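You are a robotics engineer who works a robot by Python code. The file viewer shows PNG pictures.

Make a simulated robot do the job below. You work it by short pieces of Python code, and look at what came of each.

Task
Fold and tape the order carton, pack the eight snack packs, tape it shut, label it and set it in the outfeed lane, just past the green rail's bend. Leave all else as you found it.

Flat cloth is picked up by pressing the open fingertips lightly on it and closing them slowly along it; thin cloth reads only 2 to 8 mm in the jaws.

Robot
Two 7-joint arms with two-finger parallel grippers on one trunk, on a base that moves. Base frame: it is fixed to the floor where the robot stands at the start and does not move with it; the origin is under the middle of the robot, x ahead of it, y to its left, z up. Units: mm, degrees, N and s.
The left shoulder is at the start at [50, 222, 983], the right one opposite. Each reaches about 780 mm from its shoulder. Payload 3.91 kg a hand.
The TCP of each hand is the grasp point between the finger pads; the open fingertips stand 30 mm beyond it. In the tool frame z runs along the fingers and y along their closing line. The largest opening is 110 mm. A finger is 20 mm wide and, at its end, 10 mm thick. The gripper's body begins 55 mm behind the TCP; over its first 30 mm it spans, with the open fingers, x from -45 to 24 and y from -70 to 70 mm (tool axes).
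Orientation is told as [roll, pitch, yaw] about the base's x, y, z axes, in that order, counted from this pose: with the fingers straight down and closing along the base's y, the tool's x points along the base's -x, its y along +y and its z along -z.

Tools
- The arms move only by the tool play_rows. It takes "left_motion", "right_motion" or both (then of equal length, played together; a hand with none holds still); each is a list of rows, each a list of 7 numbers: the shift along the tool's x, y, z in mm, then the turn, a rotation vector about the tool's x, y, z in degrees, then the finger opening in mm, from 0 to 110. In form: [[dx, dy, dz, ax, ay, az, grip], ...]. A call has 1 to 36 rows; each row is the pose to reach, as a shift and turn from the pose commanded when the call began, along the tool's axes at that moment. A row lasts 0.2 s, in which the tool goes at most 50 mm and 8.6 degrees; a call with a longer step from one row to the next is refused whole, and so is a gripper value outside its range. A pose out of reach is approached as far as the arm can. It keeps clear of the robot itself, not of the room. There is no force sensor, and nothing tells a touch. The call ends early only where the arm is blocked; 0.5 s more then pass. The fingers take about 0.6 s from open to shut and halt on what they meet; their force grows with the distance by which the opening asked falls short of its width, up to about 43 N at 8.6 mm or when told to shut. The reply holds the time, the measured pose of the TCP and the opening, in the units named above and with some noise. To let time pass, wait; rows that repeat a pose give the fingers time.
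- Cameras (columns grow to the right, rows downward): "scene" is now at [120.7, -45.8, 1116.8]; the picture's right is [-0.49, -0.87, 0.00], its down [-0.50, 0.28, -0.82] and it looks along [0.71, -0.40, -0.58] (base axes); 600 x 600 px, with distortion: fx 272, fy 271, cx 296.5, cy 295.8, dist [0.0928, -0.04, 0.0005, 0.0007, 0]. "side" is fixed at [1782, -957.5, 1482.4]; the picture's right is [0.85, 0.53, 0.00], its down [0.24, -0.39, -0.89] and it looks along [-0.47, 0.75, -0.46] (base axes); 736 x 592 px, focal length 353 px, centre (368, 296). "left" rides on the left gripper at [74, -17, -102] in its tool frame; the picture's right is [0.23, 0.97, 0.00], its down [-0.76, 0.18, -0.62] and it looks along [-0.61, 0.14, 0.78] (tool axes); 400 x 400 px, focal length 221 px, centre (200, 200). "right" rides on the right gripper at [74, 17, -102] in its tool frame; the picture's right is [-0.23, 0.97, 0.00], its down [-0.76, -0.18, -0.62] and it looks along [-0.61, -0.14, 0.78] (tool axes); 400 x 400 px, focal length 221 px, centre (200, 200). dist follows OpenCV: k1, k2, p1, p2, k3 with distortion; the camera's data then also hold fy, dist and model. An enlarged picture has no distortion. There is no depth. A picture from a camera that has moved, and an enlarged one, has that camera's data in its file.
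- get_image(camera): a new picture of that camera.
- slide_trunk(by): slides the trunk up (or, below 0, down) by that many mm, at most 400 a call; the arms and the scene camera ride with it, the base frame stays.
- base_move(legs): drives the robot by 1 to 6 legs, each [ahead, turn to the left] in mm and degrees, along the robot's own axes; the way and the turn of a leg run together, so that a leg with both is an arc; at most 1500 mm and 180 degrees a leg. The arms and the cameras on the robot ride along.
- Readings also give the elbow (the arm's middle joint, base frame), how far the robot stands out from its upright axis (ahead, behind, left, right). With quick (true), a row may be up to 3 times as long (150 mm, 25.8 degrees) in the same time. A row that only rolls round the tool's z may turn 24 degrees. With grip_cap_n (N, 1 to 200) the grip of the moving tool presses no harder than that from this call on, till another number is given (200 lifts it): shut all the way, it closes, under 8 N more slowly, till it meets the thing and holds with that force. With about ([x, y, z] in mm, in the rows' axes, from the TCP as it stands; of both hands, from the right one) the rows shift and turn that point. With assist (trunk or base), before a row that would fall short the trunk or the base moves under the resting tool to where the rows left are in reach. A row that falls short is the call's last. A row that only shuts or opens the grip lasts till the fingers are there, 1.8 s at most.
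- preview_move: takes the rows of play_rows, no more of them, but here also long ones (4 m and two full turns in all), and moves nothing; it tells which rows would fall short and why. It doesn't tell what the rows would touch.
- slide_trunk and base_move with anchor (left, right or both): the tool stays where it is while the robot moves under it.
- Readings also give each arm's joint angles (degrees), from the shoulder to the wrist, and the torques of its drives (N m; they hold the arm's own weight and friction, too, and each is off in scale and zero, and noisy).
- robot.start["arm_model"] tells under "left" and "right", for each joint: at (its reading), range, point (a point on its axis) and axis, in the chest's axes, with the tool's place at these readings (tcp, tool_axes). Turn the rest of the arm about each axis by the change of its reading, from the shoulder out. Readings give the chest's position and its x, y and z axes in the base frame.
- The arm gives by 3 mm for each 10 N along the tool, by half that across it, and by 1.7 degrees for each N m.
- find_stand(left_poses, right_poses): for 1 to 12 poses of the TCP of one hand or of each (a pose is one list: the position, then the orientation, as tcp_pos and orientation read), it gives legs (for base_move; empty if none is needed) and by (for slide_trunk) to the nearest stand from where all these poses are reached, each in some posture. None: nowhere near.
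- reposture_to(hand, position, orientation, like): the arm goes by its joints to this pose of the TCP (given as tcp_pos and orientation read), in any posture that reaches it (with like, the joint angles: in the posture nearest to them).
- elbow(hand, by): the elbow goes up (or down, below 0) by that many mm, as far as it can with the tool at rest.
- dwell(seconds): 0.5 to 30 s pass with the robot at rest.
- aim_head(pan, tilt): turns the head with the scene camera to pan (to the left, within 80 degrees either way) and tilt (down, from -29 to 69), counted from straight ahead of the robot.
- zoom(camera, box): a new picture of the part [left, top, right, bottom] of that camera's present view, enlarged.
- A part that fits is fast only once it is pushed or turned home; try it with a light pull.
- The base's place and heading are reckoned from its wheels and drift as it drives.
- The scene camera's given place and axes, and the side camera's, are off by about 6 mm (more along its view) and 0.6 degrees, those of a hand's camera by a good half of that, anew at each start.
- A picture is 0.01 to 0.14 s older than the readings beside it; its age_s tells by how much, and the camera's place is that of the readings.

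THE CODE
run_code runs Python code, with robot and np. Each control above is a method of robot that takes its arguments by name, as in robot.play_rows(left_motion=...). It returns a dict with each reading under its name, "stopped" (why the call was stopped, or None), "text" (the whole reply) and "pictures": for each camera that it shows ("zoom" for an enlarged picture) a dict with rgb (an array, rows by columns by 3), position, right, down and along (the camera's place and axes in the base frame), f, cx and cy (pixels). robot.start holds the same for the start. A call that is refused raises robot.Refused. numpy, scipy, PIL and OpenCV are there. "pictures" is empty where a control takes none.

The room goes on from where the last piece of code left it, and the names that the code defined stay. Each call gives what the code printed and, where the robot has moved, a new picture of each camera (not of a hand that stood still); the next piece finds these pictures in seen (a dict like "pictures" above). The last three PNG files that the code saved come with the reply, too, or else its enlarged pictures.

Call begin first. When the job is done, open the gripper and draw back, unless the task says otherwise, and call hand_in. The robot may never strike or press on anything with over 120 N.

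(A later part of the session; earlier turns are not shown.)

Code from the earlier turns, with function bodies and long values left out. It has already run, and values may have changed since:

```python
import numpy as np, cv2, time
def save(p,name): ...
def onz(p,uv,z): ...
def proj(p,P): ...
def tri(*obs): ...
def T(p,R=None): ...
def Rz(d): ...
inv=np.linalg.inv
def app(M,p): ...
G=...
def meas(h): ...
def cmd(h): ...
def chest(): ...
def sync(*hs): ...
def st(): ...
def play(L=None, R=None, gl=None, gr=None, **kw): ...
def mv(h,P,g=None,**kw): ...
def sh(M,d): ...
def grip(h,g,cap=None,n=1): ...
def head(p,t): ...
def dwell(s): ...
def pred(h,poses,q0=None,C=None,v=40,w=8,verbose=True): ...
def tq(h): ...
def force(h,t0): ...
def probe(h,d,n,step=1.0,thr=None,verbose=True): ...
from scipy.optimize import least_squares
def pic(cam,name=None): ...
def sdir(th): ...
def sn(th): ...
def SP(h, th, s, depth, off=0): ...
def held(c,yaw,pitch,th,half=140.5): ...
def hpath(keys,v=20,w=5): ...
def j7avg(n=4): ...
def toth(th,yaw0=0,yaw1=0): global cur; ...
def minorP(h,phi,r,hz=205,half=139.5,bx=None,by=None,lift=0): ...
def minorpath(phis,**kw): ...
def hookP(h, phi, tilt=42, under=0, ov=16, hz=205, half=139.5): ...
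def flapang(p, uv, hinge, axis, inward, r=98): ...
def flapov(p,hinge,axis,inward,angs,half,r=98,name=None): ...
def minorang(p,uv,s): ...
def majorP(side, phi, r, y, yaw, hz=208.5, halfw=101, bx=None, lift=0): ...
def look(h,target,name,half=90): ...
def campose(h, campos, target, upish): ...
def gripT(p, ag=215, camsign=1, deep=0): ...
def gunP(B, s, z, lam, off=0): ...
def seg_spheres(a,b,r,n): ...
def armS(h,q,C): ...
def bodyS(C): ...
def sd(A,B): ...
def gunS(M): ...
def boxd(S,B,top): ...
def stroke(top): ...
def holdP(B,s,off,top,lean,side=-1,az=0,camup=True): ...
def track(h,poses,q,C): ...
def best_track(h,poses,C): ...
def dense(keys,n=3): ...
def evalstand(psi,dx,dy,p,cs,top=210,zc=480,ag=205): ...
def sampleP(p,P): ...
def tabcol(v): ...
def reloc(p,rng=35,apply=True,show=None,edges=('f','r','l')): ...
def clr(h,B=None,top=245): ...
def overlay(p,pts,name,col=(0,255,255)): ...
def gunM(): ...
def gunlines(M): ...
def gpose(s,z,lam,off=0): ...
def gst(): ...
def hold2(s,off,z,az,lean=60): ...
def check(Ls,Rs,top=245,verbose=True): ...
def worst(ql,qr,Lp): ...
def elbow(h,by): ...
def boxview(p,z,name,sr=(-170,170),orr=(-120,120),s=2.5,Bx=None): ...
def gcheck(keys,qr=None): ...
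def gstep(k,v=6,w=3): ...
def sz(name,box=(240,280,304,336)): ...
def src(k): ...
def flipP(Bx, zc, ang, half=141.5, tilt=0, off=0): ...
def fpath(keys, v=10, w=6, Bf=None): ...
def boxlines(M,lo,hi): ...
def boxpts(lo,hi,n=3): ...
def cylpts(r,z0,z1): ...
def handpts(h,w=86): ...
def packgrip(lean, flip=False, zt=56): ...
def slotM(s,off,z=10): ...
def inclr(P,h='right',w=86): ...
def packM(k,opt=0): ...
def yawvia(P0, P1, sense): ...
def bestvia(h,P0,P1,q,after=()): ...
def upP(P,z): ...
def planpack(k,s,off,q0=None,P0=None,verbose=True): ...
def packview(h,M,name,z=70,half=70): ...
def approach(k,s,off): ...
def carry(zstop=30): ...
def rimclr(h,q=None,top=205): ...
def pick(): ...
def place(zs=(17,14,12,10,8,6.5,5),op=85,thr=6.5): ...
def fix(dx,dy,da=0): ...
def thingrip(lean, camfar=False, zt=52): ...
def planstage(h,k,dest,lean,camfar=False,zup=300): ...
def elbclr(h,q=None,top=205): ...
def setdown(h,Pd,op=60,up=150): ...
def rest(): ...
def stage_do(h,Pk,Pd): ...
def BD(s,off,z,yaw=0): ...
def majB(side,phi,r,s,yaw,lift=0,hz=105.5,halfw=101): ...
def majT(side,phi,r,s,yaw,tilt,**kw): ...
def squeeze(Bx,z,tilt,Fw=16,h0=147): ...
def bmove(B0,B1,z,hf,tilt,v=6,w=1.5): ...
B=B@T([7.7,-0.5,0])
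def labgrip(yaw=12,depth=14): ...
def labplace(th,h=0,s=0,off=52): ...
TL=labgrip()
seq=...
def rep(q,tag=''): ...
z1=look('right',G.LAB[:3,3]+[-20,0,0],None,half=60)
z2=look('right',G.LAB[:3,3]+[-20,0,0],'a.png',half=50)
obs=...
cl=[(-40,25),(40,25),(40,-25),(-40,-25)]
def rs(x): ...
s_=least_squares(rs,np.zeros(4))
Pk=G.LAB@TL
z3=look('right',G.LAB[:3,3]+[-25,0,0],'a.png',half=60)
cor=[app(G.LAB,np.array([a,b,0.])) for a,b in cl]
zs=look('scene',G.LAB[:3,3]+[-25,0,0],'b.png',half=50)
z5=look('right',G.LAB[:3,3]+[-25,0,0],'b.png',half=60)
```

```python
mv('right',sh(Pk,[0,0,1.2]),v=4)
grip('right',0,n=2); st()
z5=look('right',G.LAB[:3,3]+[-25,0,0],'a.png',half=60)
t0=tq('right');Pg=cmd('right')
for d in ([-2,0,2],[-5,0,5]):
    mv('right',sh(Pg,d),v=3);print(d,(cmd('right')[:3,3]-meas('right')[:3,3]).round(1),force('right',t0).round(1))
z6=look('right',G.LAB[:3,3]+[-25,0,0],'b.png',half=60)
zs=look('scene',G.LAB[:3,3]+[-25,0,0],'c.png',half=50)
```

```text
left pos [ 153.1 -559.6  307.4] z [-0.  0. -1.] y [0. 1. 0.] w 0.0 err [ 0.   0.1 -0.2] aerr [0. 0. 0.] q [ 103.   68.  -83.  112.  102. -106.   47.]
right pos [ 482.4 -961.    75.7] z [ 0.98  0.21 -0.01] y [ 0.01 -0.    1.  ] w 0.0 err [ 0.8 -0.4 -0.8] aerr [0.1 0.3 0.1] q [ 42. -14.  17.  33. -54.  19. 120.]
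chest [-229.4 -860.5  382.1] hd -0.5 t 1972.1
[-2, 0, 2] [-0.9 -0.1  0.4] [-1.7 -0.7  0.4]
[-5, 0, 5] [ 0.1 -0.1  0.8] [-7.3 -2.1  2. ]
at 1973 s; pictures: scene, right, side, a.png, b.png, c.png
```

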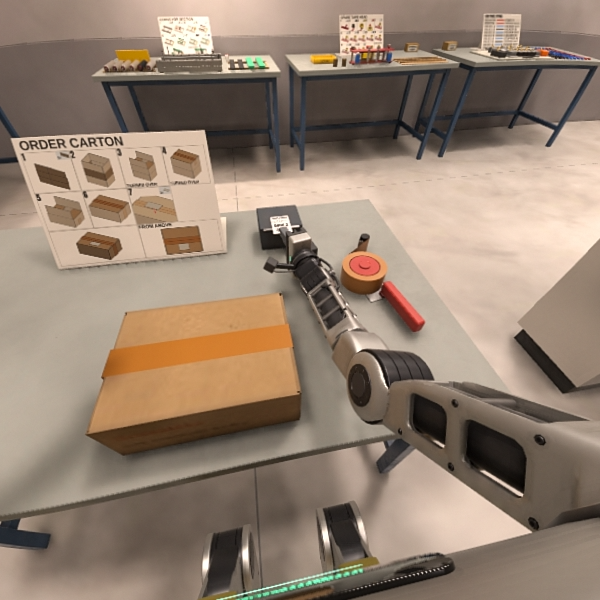

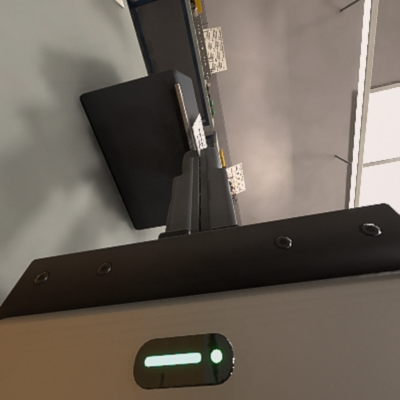

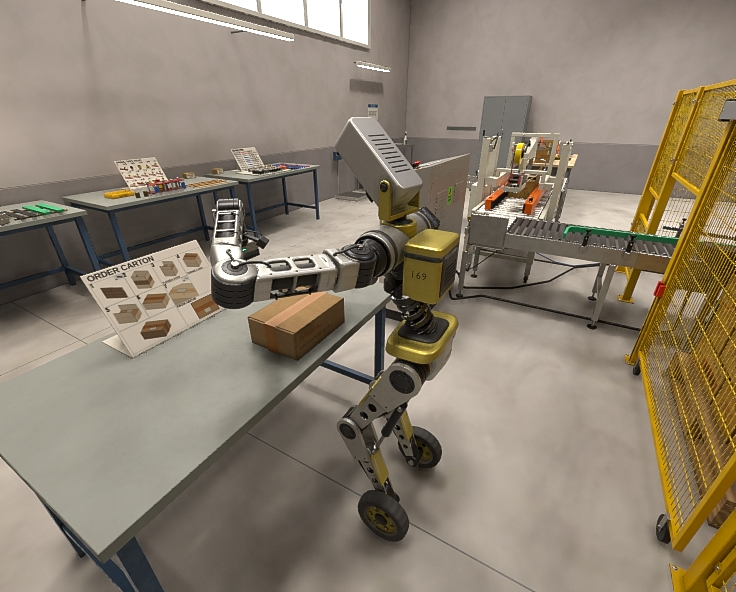

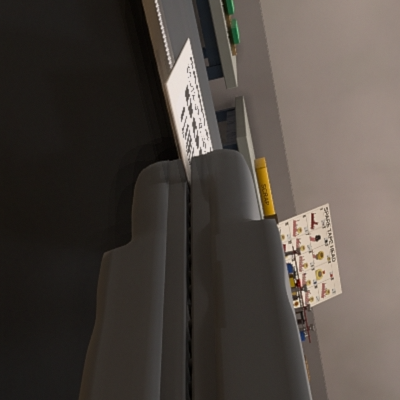

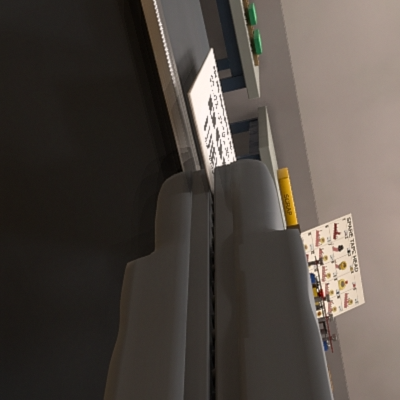

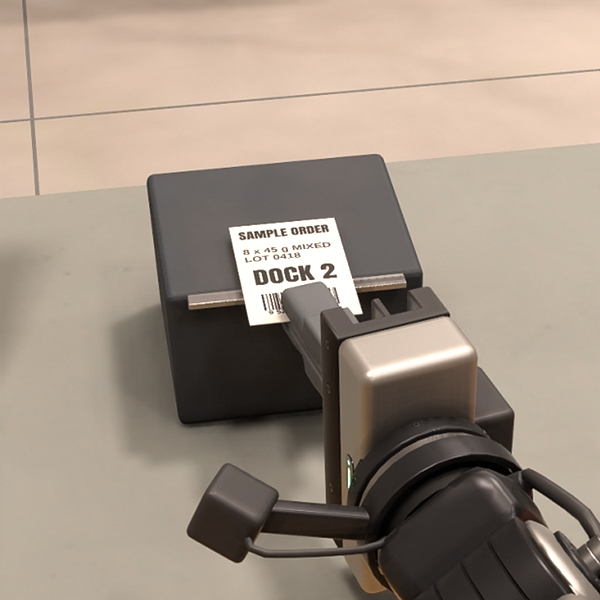

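```python
mv('right',sh(Pg,[-15,0,18]),v=5)
mv('right',sh(Pg,[-30,0,50]),v=10); st()
z6=look('right',app(meas('right'),np.array([0,0,45.])),'a.png',half=60)
zs=look('scene',app(meas('right'),np.array([0,0,45.])),'b.png',half=50)
r=pred('right',seq[4:])
```

```text
left pos [ 153.1 -559.5  307.4] z [-0.  0. -1.] y [0. 1. 0.] w 0.0 err [ 0.   0.2 -0.2] aerr [0. 0. 0.] q [ 103.   68.  -83.  112.  102. -106.   47.]
right pos [ 451.1 -960.6  126.2] z [ 0.98  0.21 -0.01] y [ 0.01 -0.    1.  ] w 0.0 err [-0.6  0.  -0.3] aerr [0.2 0.5 0. ] q [ 31.  -0. -19.  62. -49.  -5. 149.]
chest [-229.4 -860.5  382.1] hd -0.5 t 1975.8
right [ 34.  18. -39.  88. -28. -28. 149.] err 0.0 minmargin 23 elb [   -9. -1162.   152.]
right [  85.   57. -100.  113.   27.    1.  148.] err 0.0 minmargin 23 elb [   -5. -1323.   363.]
right [ 113.   28. -133.  115.   28.   26.  152.] err 0.0 minmargin 14 elb [   72. -1210.   475.]
right [  96.   28. -129.  108.   18.   23.  149.] err 0.0 minmargin 14 elb [   88. -1211.   399.]
at 1976 s; pictures: scene, right, side, a.png, b.png
```

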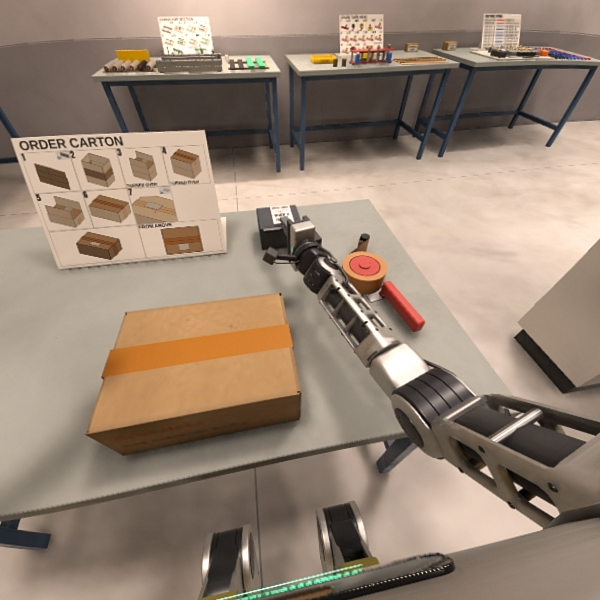

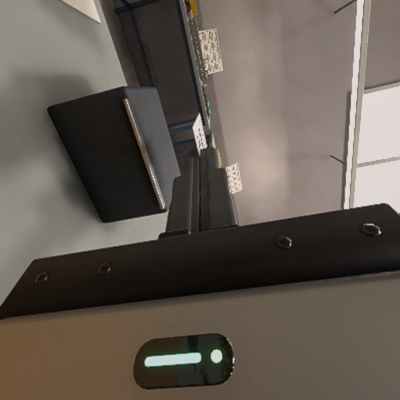

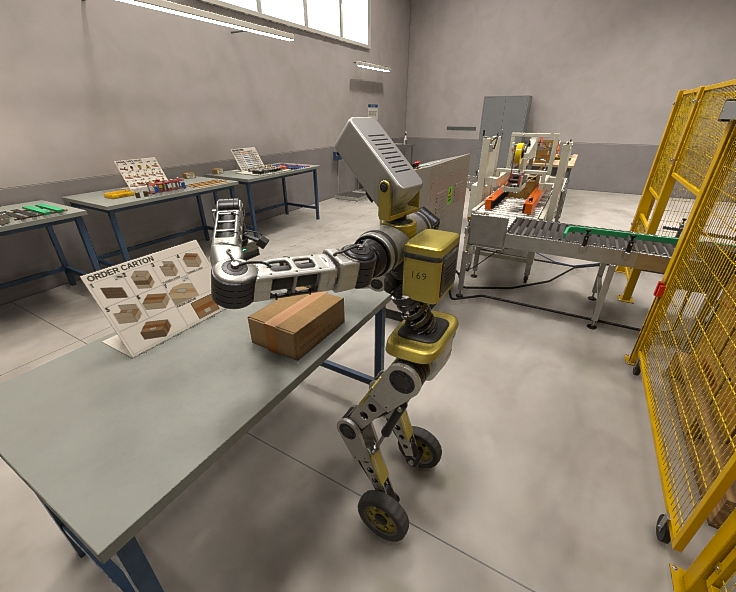

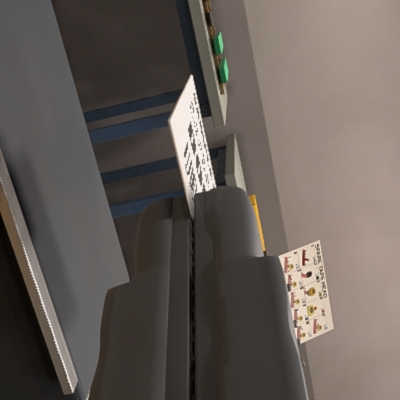

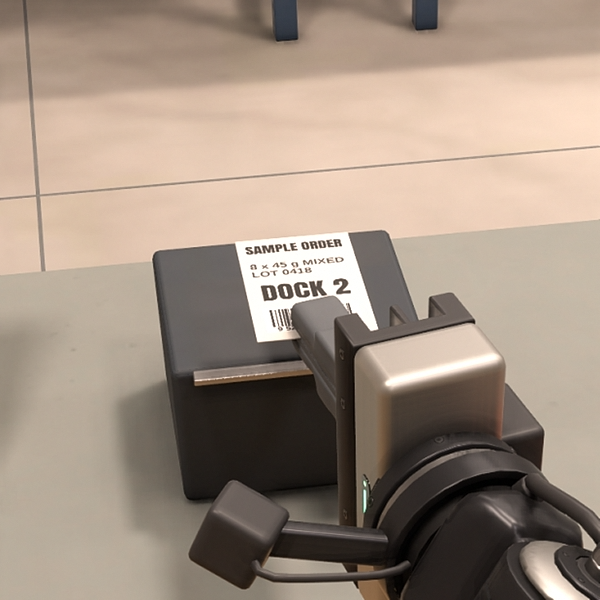

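```python
mv('right',seq[4],v=20); st()
mv('right',seq[5],v=20,w=4); st()
r=pred('right',seq[6:])
```

```text
left pos [ 153.1 -559.6  307.4] z [-0.01  0.   -1.  ] y [0. 1. 0.] w 0.0 err [ 0.   0.1 -0.2] aerr [0.  0.1 0. ] q [ 103.   68.  -83.  112.  102. -106.   47.]
right pos [ 407.9 -958.4  205.6] z [ 0.98  0.21 -0.01] y [ 0.01 -0.    1.  ] w 0.0 err [-1.3  1.  -0.5] aerr [ 0.1  0.4 -0.2] q [ 32.  15. -36.  88. -26. -28. 143.]
chest [-229.4 -860.6  382.1] hd -0.5 t 1977.2
left pos [ 153.1 -559.6  307.4] z [-0.  0. -1.] y [0. 1. 0.] w 0.0 err [ 0.   0.1 -0.2] aerr [0. 0. 0.] q [ 103.   68.  -83.  112.  102. -106.   47.]
right pos [ 267.6 -944.8  262. ] z [ 0.53  0.82 -0.2 ] y [0.15 0.14 0.98] w 0.0 err [ 1.4 -2.1  0.5] aerr [ 0.2  0.  -0.1] q [  86.   57. -101.  113.   45.    1.  130.]
chest [-229.4 -860.6  382. ] hd -0.5 t 1980.0
right [ 114.   27. -134.  114.   31.   27.  149.] err 0.0 minmargin 13 elb [   72. -1205.   481.]
right [  98.   27. -132.  108.   24.   24.  144.] err 0.0 minmargin 13 elb [   90. -1206.   407.]
at 1980 s; pictures: scene, right, side
```

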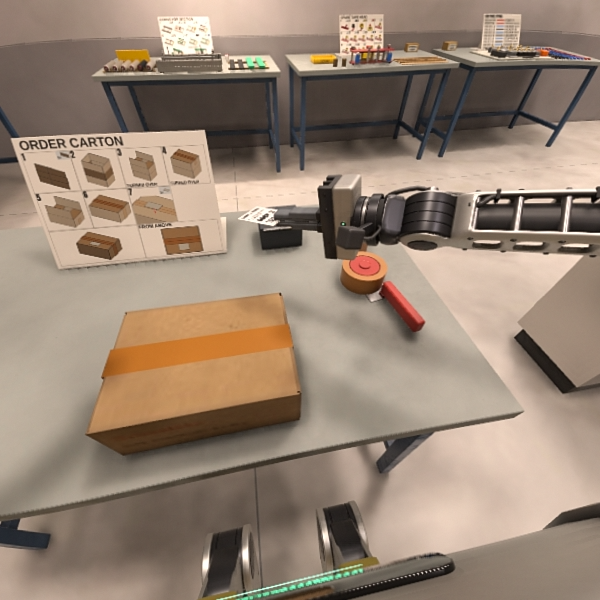

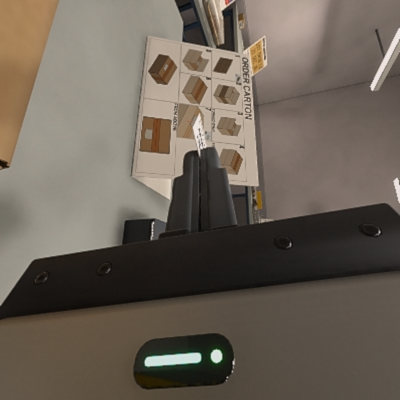

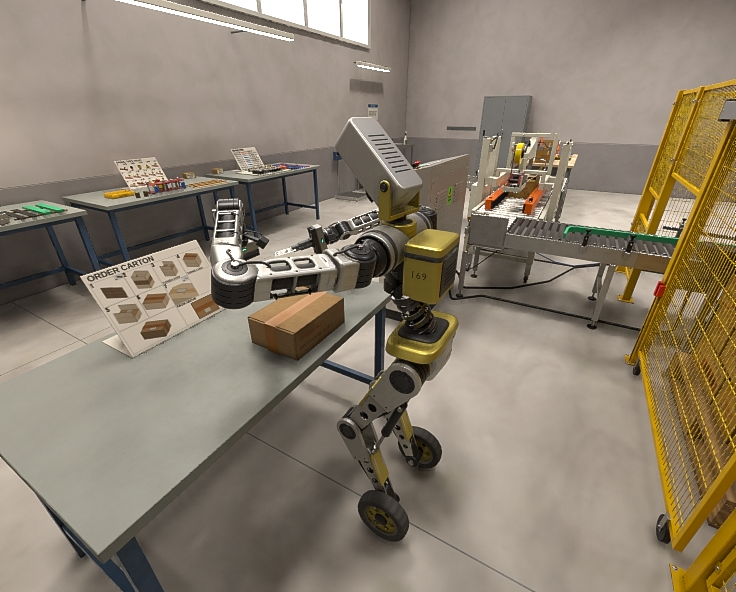

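```python
mv('right',labplace(25,80)@TL,v=20,w=4); sync('right')
mv('right',labplace(25,25)@TL,v=10); st()
head(5,58)
p=pic('scene')
zs=look('scene',app(B,np.array([0,20,108.])),None,half=130)
Lp=meas('right')@inv(TL)
pts=[app(Lp,np.array([a,b,0.])) for a,b in cl]
print([proj(zs,c).round(0) for c in pts])
save(zs,'a.png')
boxview(zs,108,'b.png')
```

```text
left pos [ 153.2 -559.7  307.5] z [-0.  0. -1.] y [0. 1. 0.] w 0.0 err [ 0.1 -0.  -0.1] aerr [0. 0. 0.] q [ 103.   68.  -83.  112.  102. -106.   47.]
right pos [ 109.6 -817.9  173.8] z [-0.21  0.89 -0.42] y [0.   0.43 0.9 ] w 0.0 err [0.8 1.  0.5] aerr [-0.2  0.   0.3] q [ 105.   25. -135.  110.   33.   26.  141.]
chest [-229.3 -860.6  382. ] hd -0.5 t 1984.4
[array([322., 326.]), array([215., 346.]), array([232., 283.]), array([333., 259.])]
at 1986 s; pictures: scene, right, side, a.png, b.png
```

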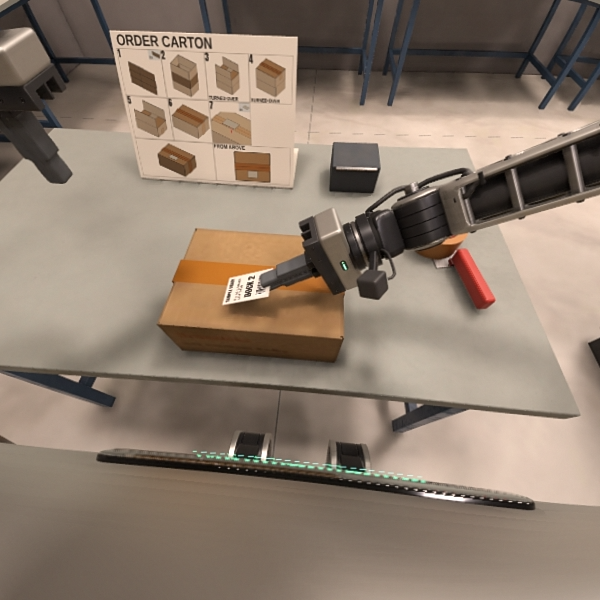

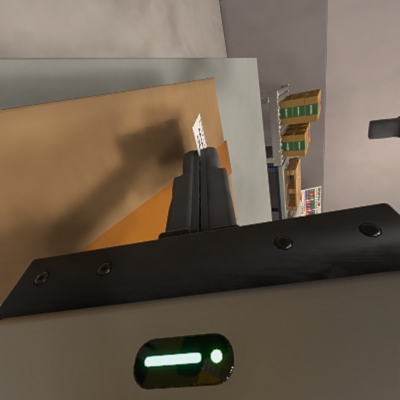

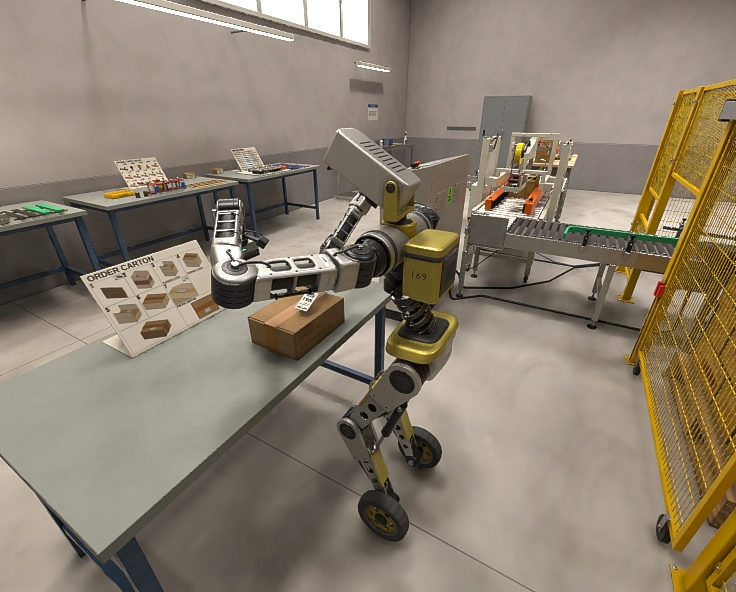

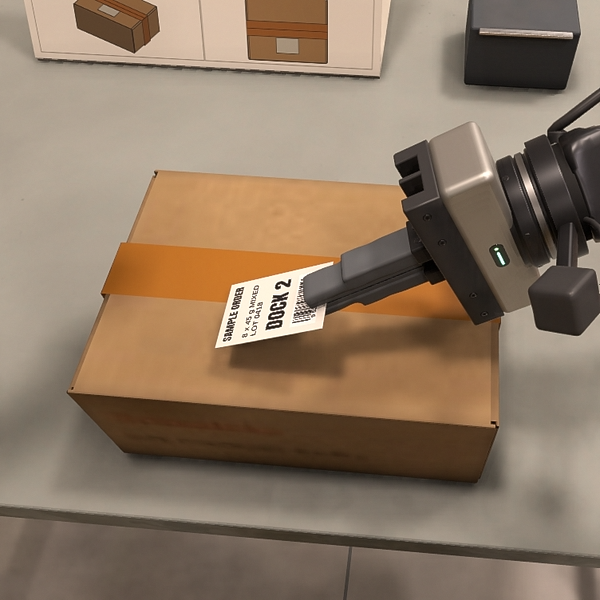

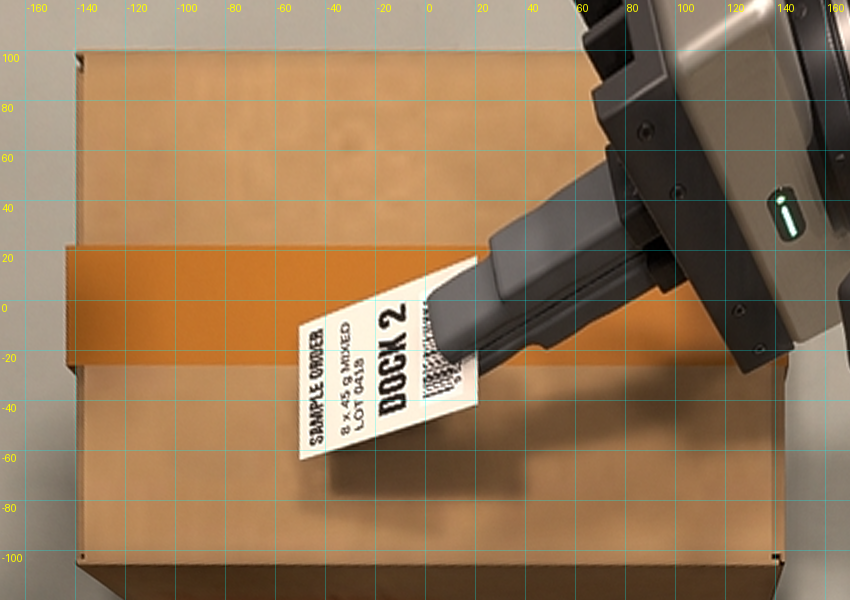

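```python
SL,OL=-2,54
Lh=BD(SL+38,OL,108+30+60);print(Lh.round(1))
r=pred('left',[BD(SL+120,OL,260),Lh,BD(SL+38,OL,138),BD(SL-30,OL,138)])
r=pred('right',[labplace(25,0,SL,OL)@TL, sh(labplace(25,0,SL,OL)@TL,-60*(labplace(25,0,SL,OL)@TL)[:3,2])])
print(boxd(armS('right',r[0],chest()),B,108))
P=labplace(25,0,SL,OL)@TL
for pt in [(-45,-60,-55),(24,-60,-55),(-45,-60,-85),(24,-60,-85),(97,-5,-102),(10,-10,30),(-10,-10,30)]:
    print(pt,app(inv(B),app(P,np.array(pt,float))).round(0))
```

```text
[[  -1.     0.     0.   101. ]
 [   0.     1.     0.  -736.5]
 [   0.     0.    -1.   198. ]
 [   0.     0.     0.     1. ]]
left [  85.   58.  -69.  129.   99. -105.   72.] err 0.0 minmargin 9 elb [  -4. -397.  374.]
left [  73.   41.  -71.  127.   85. -104.   84.] err 0.0 minmargin 9 elb [  53. -460.  319.]
left [  59.   40.  -69.  126.   71. -104.   80.] err 0.0 minmargin 9 elb [  34. -463.  266.]
left [  64.   27.  -74.  120.   71. -104.   88.] err 0.0 minmargin 9 elb [  72. -524.  265.]
right [ 100.   25. -135.  109.   31.   25.  138.] err 0.0 minmargin 12 elb [   91. -1199.   418.]
right [ 106.   35. -137.  111.   19.   31.  148.] err 0.0 minmargin 10 elb [   64. -1244.   437.]
42.83484384614843
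(-45, -60, -55) [-114.   -8.  113.]
(24, -60, -55) [-127.   60.  119.]
(-45, -60, -85) [-141.  -14.  125.]
(24, -60, -85) [-154.   54.  131.]
(97, -5, -102) [-159.  121.  194.]
(10, -10, 30) [-28.  64. 128.]
(-10, -10, 30) [-24.  44. 126.]
at 1986 s; pictures: none, as the robot has not moved
```

```python
TH=28
mv('left',BD(SL+120,OL,260),v=25); mv('left',BD(SL+38,OL,108+30+40),v=20); sync('left')
mv('left',BD(SL+38,OL,108+30+25),v=10)
mv('right',labplace(TH,8,SL,OL)@TL,v=6,w=2)
mv('right',labplace(TH,2,SL,OL)@TL,v=3,w=2); st()
zs=look('scene',app(B,np.array([10,50,120.])),'a.png',half=60)
zr=look('right',app(B,np.array([35,54,112.])),'b.png',half=50)
zl=look('left',app(B,np.array([20,54,112.])),'c.png',half=70)
```

```text
left pos [ 101.2 -736.7  163.8] z [ 0.01 -0.   -1.  ] y [ 0.01  1.   -0.  ] w 0.0 err [ 0.2 -0.2  0.8] aerr [-0.2 -0.4 -0.2] q [ 89.  43. -94. 128.  86. -87.  84.]
right pos [ 107.  -819.1  154.2] z [-0.2   0.86 -0.46] y [0.   0.47 0.88] w 0.0 err [ 0.1 -0.4 -0.6] aerr [-0.1  0.1  0. ] q [ 105.   23. -137.  110.   33.   24.  141.]
chest [-229.2 -860.9  378.4] hd -0.5 t 1991.4
at 1991 s; pictures: scene, right, left, side, a.png, b.png, c.png
```

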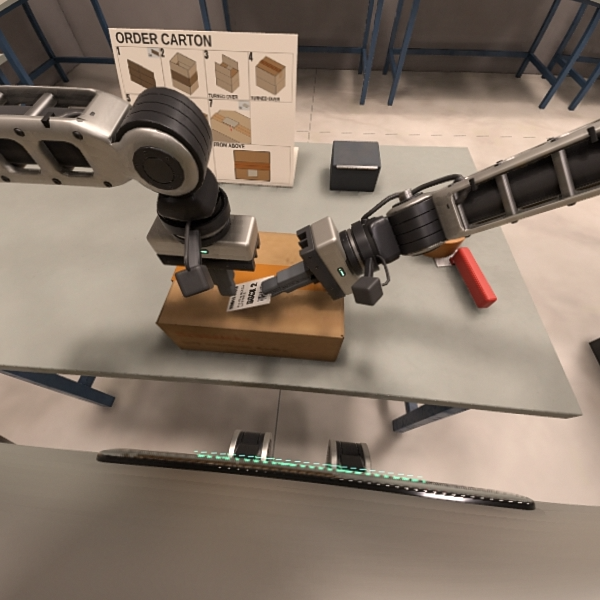

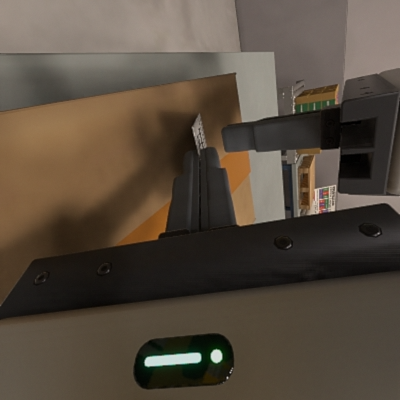

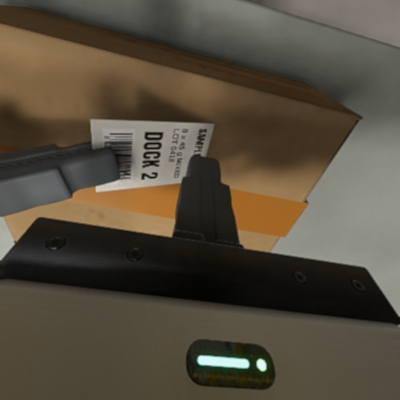

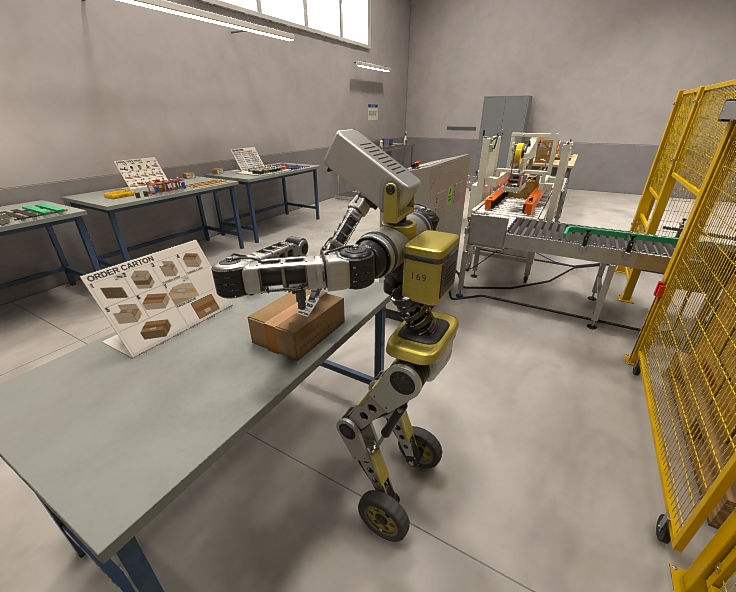

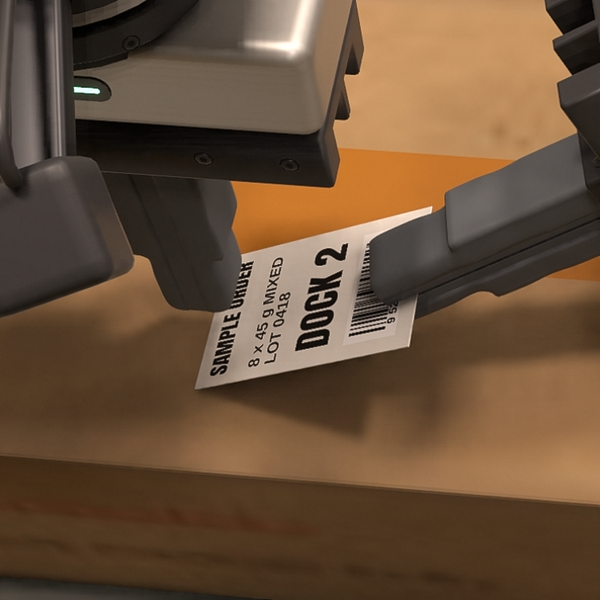

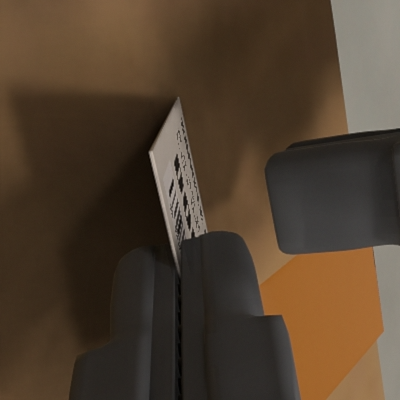

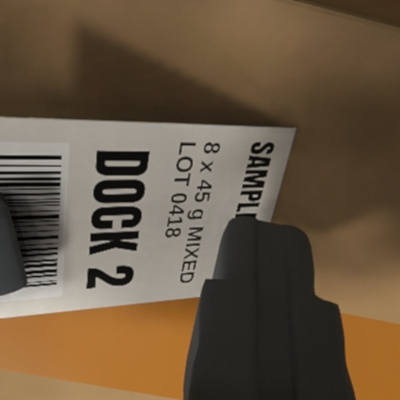

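```python
print('corner',app(inv(B),onz(zs,(195,388),108)).round(1), app(inv(B),onz(zl,(296,128),108)).round(1), app(inv(B),onz(zr,(179,96),108)).round(1))
print('tri',tri((zs,(195,388)),(zl,(296,128)),(zr,(179,96))))
mv('right',labplace(TH,0.8,SL,OL)@TL,v=3,w=2)
mv('left',BD(SL+37,OL,108+30+11),v=5)
F=probe('left',[0,0,-1],8,step=1.0,thr=3)
zr=look('right',app(B,np.array([35,54,112.])),'b.png',half=40)
zs=look('scene',app(B,np.array([10,50,120.])),'a.png',half=50)
```

```text
corner [ 39.3  77.5 108. ] [ 40.   76.7 108. ] [ 40.6  76.7 108. ]
tri (array([  78.08, -732.7 ,  108.18]), array([0.7 , 0.34, 0.39]))
0 [ 101.  -737.5  148. ] [ 101.4 -738.   148.2] lag 0.0 F [0. 0. 0.]
1 [ 101.  -737.5  147. ] [ 101.5 -738.   146.5] lag -0.7 F [ 0.5 -0.9 -0.1]
2 [ 101.  -737.5  146. ] [ 101.5 -738.1  146.1] lag -0.1 F [-0.4  0.9 -0.5]
3 [ 101.  -737.5  145. ] [ 101.  -739.3  146.7] lag 1.5 F [ 0.9 -0.3 -4.8]
at 1994 s; pictures: scene, left, side, b.png, a.png
```

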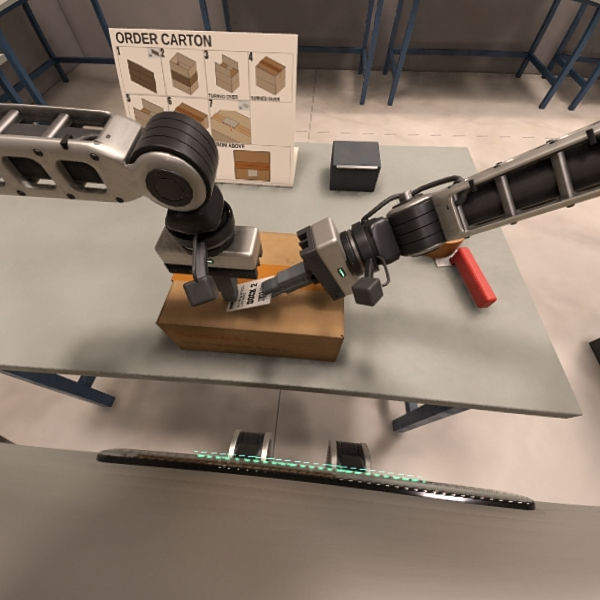

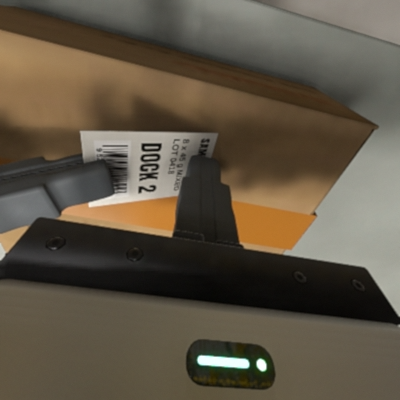

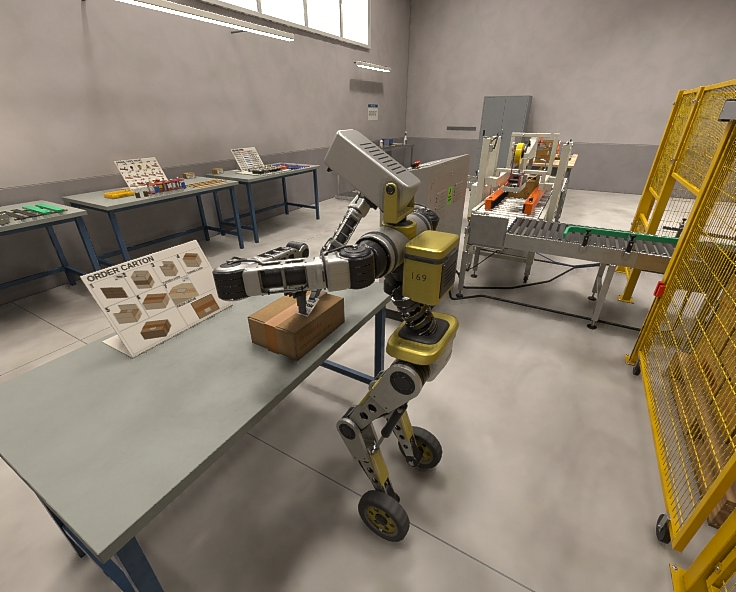

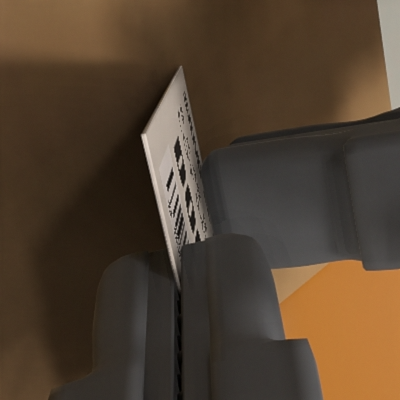

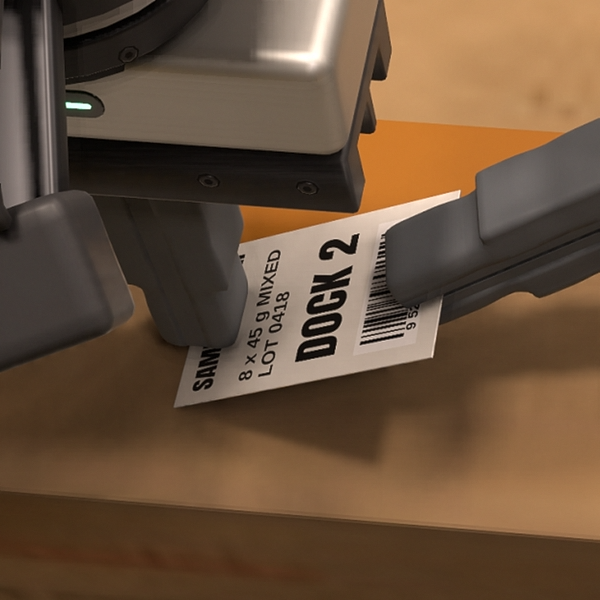

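```python
P0=cmd('right')
P1=P0@T([0,2.5,0])
play(R=[P1,P1],gr=6)
st()
zr=look('right',app(B,np.array([35,54,112.])),'b.png',half=40)
mv('right',P1@T([0,0,-8]),v=2)
zs=look('scene',app(B,np.array([10,50,120.])),'a.png',half=50)
```

```text
left pos [ 100.9 -739.   146.4] z [ 0.01 -0.01 -1.  ] y [ 0.01  1.   -0.01] w 0.0 err [-0.1 -1.5  1.4] aerr [-0.3 -0.4 -0.2] q [ 86.  43. -95. 127.  83. -85.  84.]
right pos [ 107.1 -815.9  155.5] z [-0.2   0.86 -0.46] y [-0.    0.47  0.88] w 6.2 err [ 0.3  1.6 -0.3] aerr [-0.3 -0.4 -0.1] q [ 105.   23. -136.  110.   33.   23.  141.]
chest [-229.3 -860.8  378.4] hd -0.5 t 1995.2
at 1996 s; pictures: scene, right, side, b.png, a.png
```

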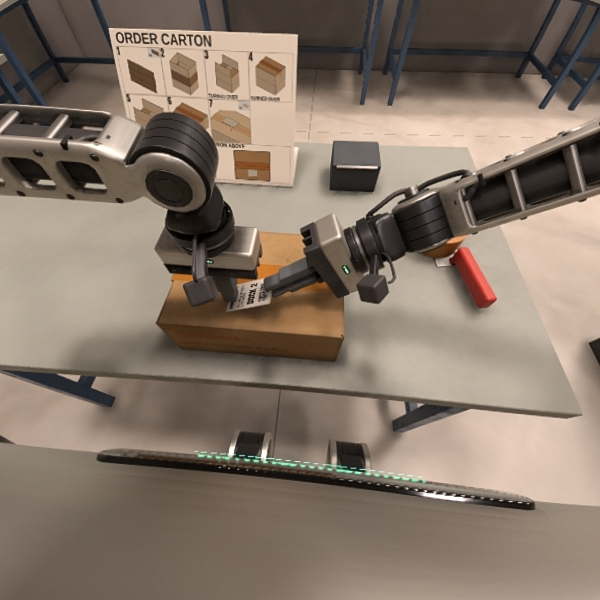

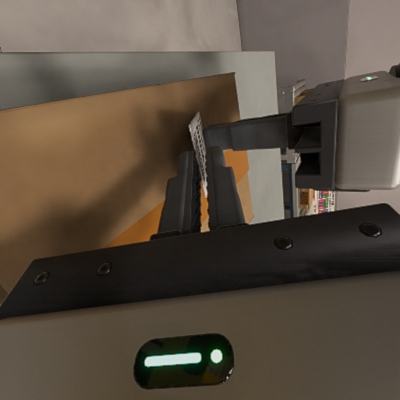

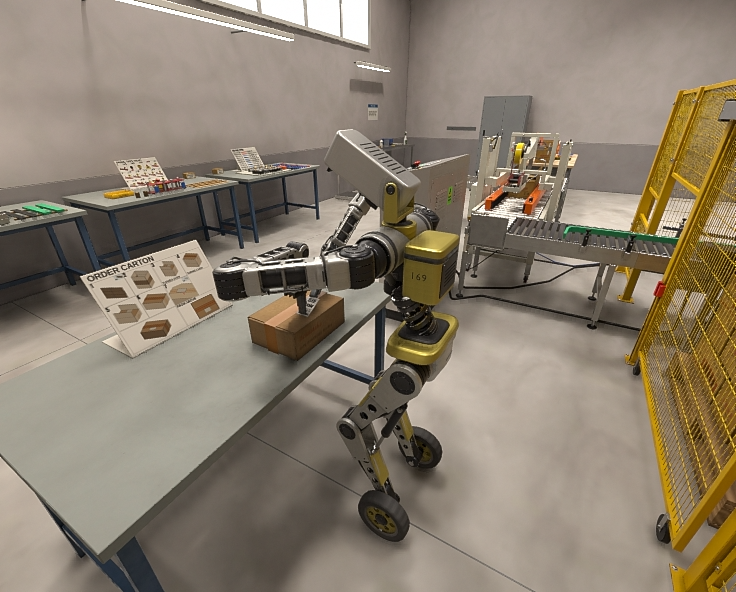

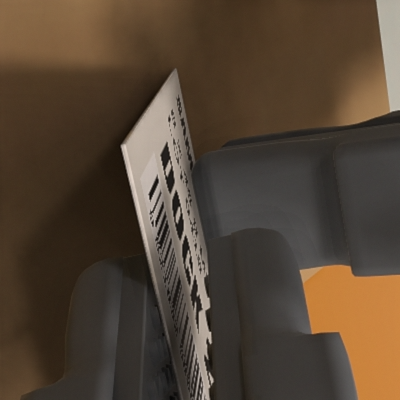

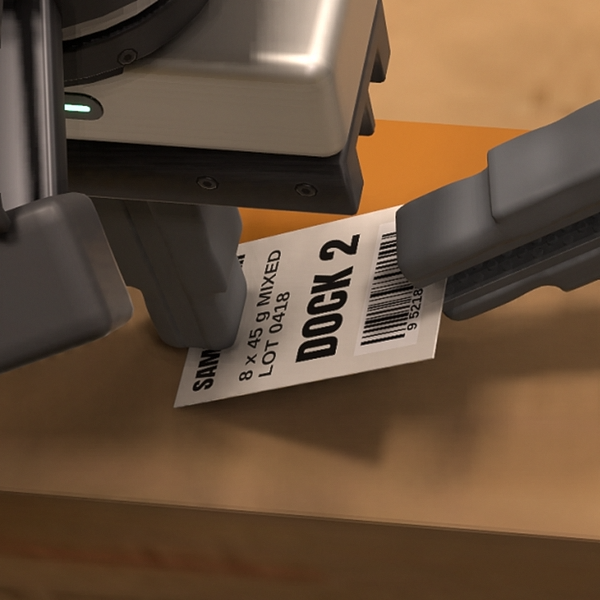

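```python
mv('right',P1@T([0,0,-22]),v=2)
mv('right',P1@T([0,0,-60]),v=10)
zs=look('scene',app(B,np.array([0,50,110.])),'a.png',half=70)
boxview(zs,108.5,'b.png',sr=(-100,100),orr=(-30,120),s=4)
```

```text
at 1999 s; pictures: scene, right, side, a.png, b.png
```

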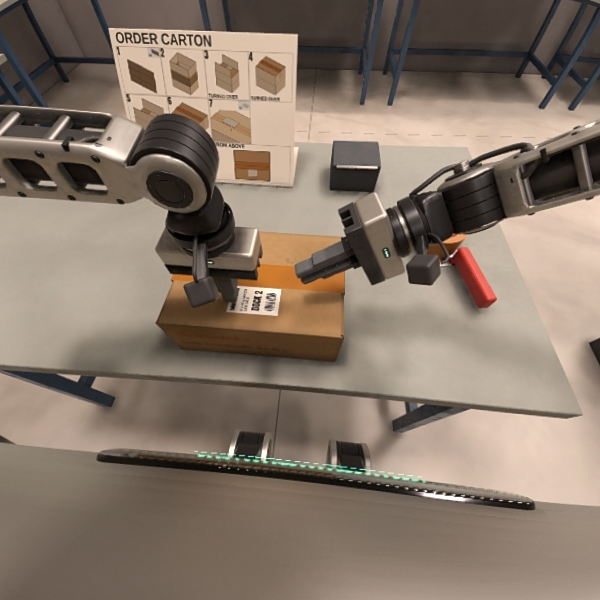

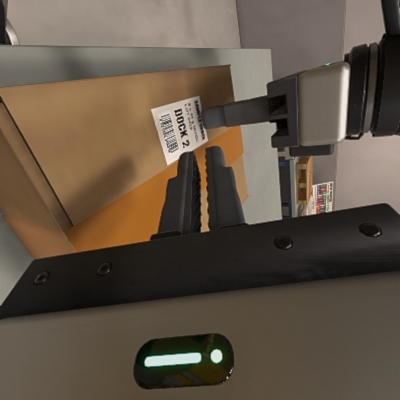

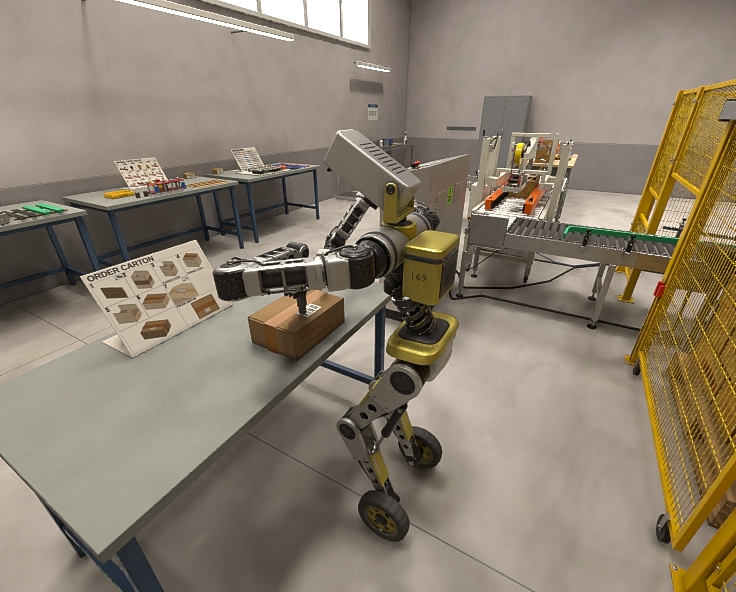

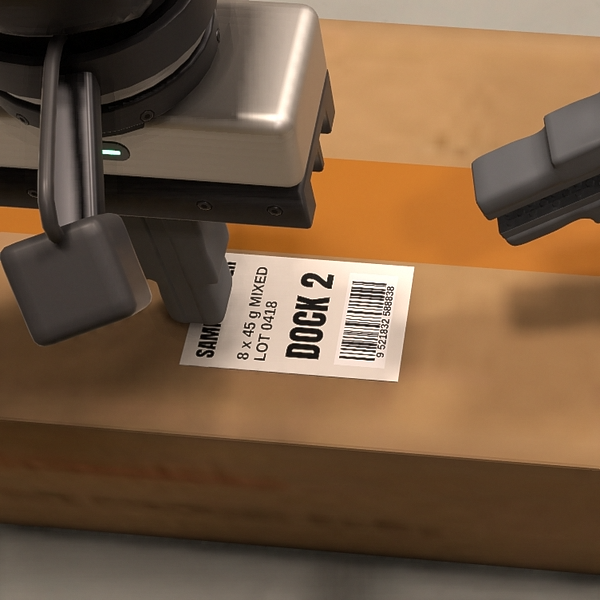

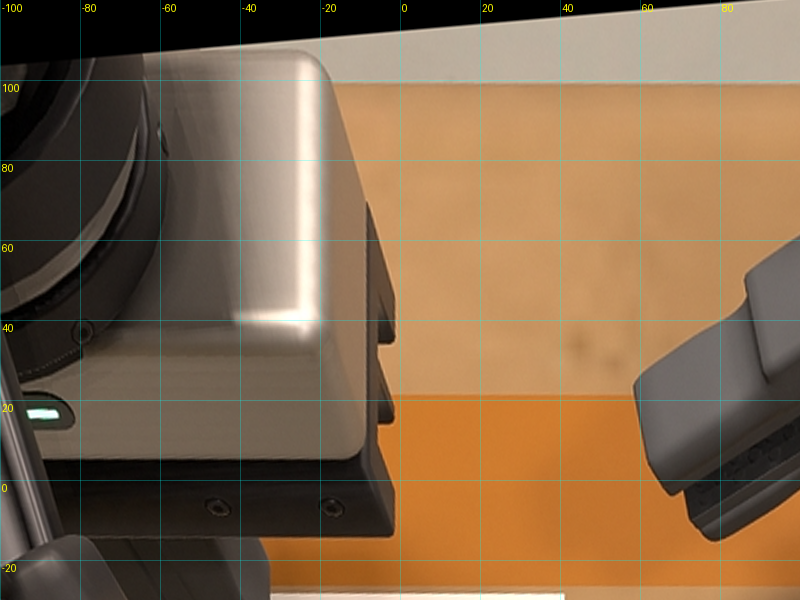

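```python
mv('right',sh(cmd('right'),[20,-110,90]),v=20)
mv('left',BD(SL+37,OL,108+30+12),v=5)
def presslab(s,off,Fw=10):
    mv('left',BD(s,off,108+30+7),v=12)
    mv('left',BD(s,off,108+30+3),v=3)
    t0=tq('left');z=108+30+3
    for i in range(8):
        z-=1.5 if i<3 else 1.0
        play(L=[BD(s,off,z)])
        F=force('left',t0)
        if -F[2]>Fw: break
    dwell(1.0)
    F=force('left',t0);print((s,off),'cmd z',z,'meas',meas('left')[2,3].round(1),'F',F.round(1))
    mv('left',BD(s,off,108+30+7),v=5)
presslab(-1,53,11)
zs=look('scene',app(B,np.array([0,50,110.])),'a.png',half=70)
```

```text
(-1, 53) cmd z 134.5 meas 139.8 F [  2.2   0.2 -10.9]
at 2008 s; pictures: scene, right, left, side, a.png
```

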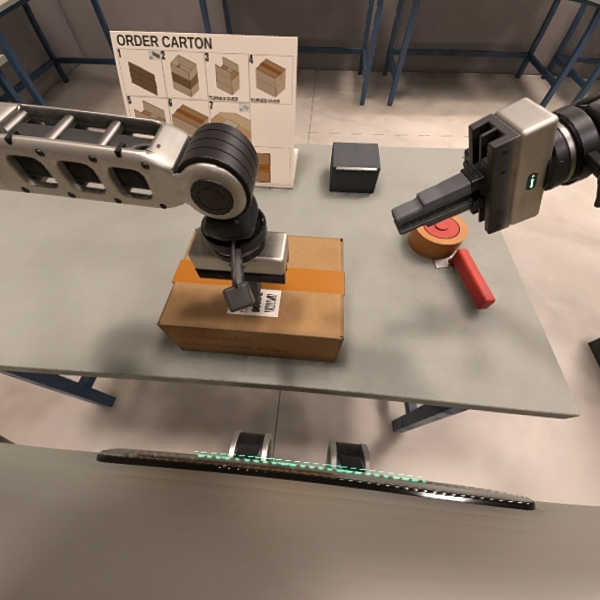

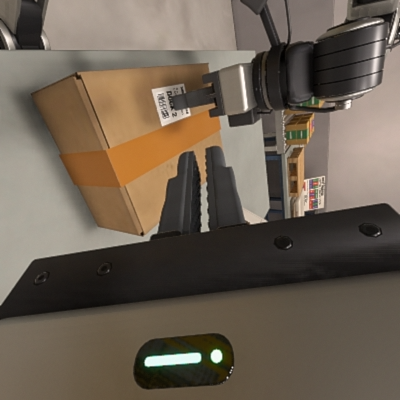

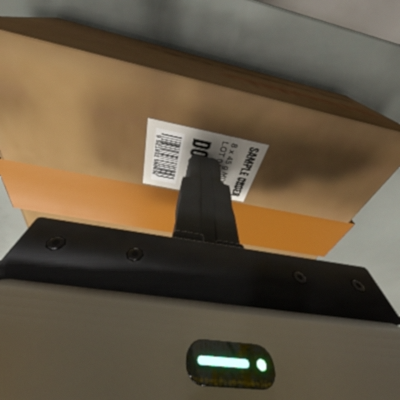

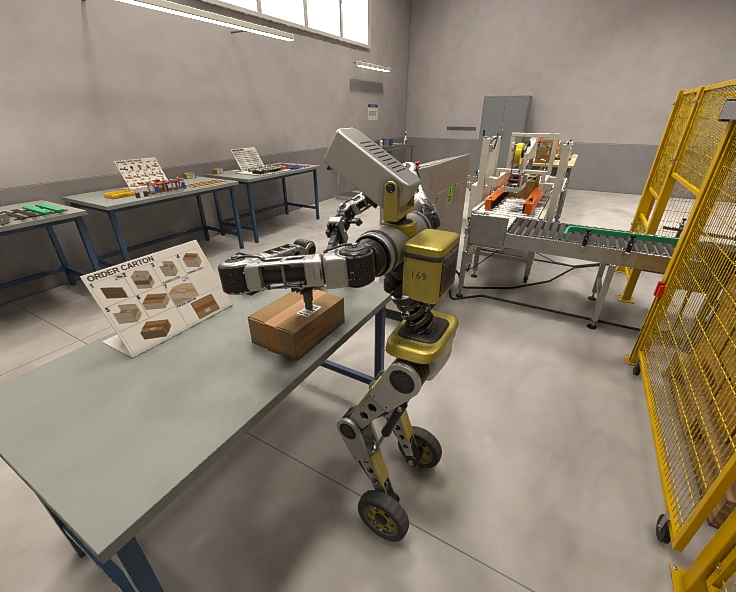

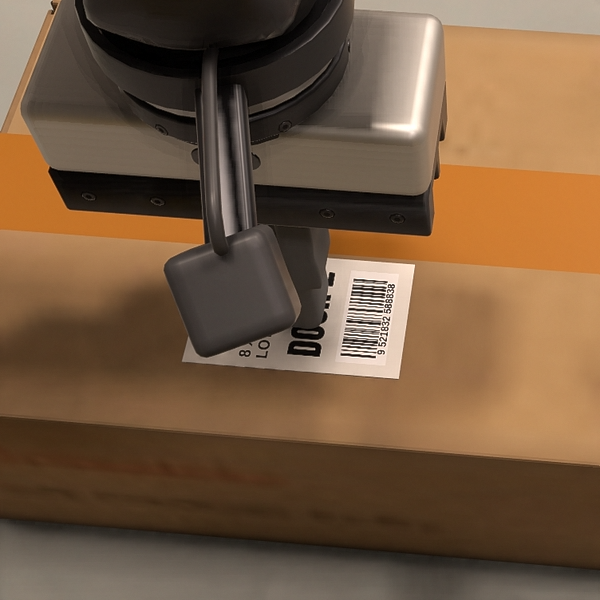

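```python
for s,o in [(-27,53),(25,53),(27,42),(27,65),(-29,65),(-29,42),(-1,53)]:
    presslab(s,o,12)
mv('left',BD(-1,53,108+30+40),v=10)
zA=look('left',app(B,np.array([0,53,109.])),'a.png',half=80)
# light rub
mv('left',BD(-1,53,108+30+3),v=10); t0=tq('left')
mv('left',BD(-1,53,108+30-0.5),v=1.5);print(force('left',t0).round(1))
mv('left',BD(7,53,108+30-0.5),v=1.5);print(force('left',t0).round(1),app(inv(B),meas('left')[:3,3]).round(1))
mv('left',BD(7,53,108+30+10),v=4)
mv('left',BD(-1,53,108+30+40),v=10)
zB=look('left',app(B,np.array([0,53,109.])),'b.png',half=80)
```

```text
(-27, 53) cmd z 133.5 meas 139.5 F [  0.1  -0.9 -11.9]
(25, 53) cmd z 134.5 meas 139.8 F [  1.4  -1.3 -10.7]
(27, 42) cmd z 134.5 meas 139.7 F [  2.3  -2.5 -10.5]
(27, 65) cmd z 133.5 meas 140.0 F [  0.9  -0.7 -11.5]
(-29, 65) cmd z 133.5 meas 140.8 F [  0.3  -1.3 -11.6]
(-29, 42) cmd z 133.5 meas 139.2 F [  0.8  -2.8 -11.1]
(-1, 53) cmd z 134.5 meas 139.6 F [  1.1  -1.3 -11. ]
[-1.1  0.1 -2.7]
[-0.5  4.9 -2.5] [  5.1  53.6 140.2]
at 2057 s; pictures: scene, left, side, a.png, b.png
```

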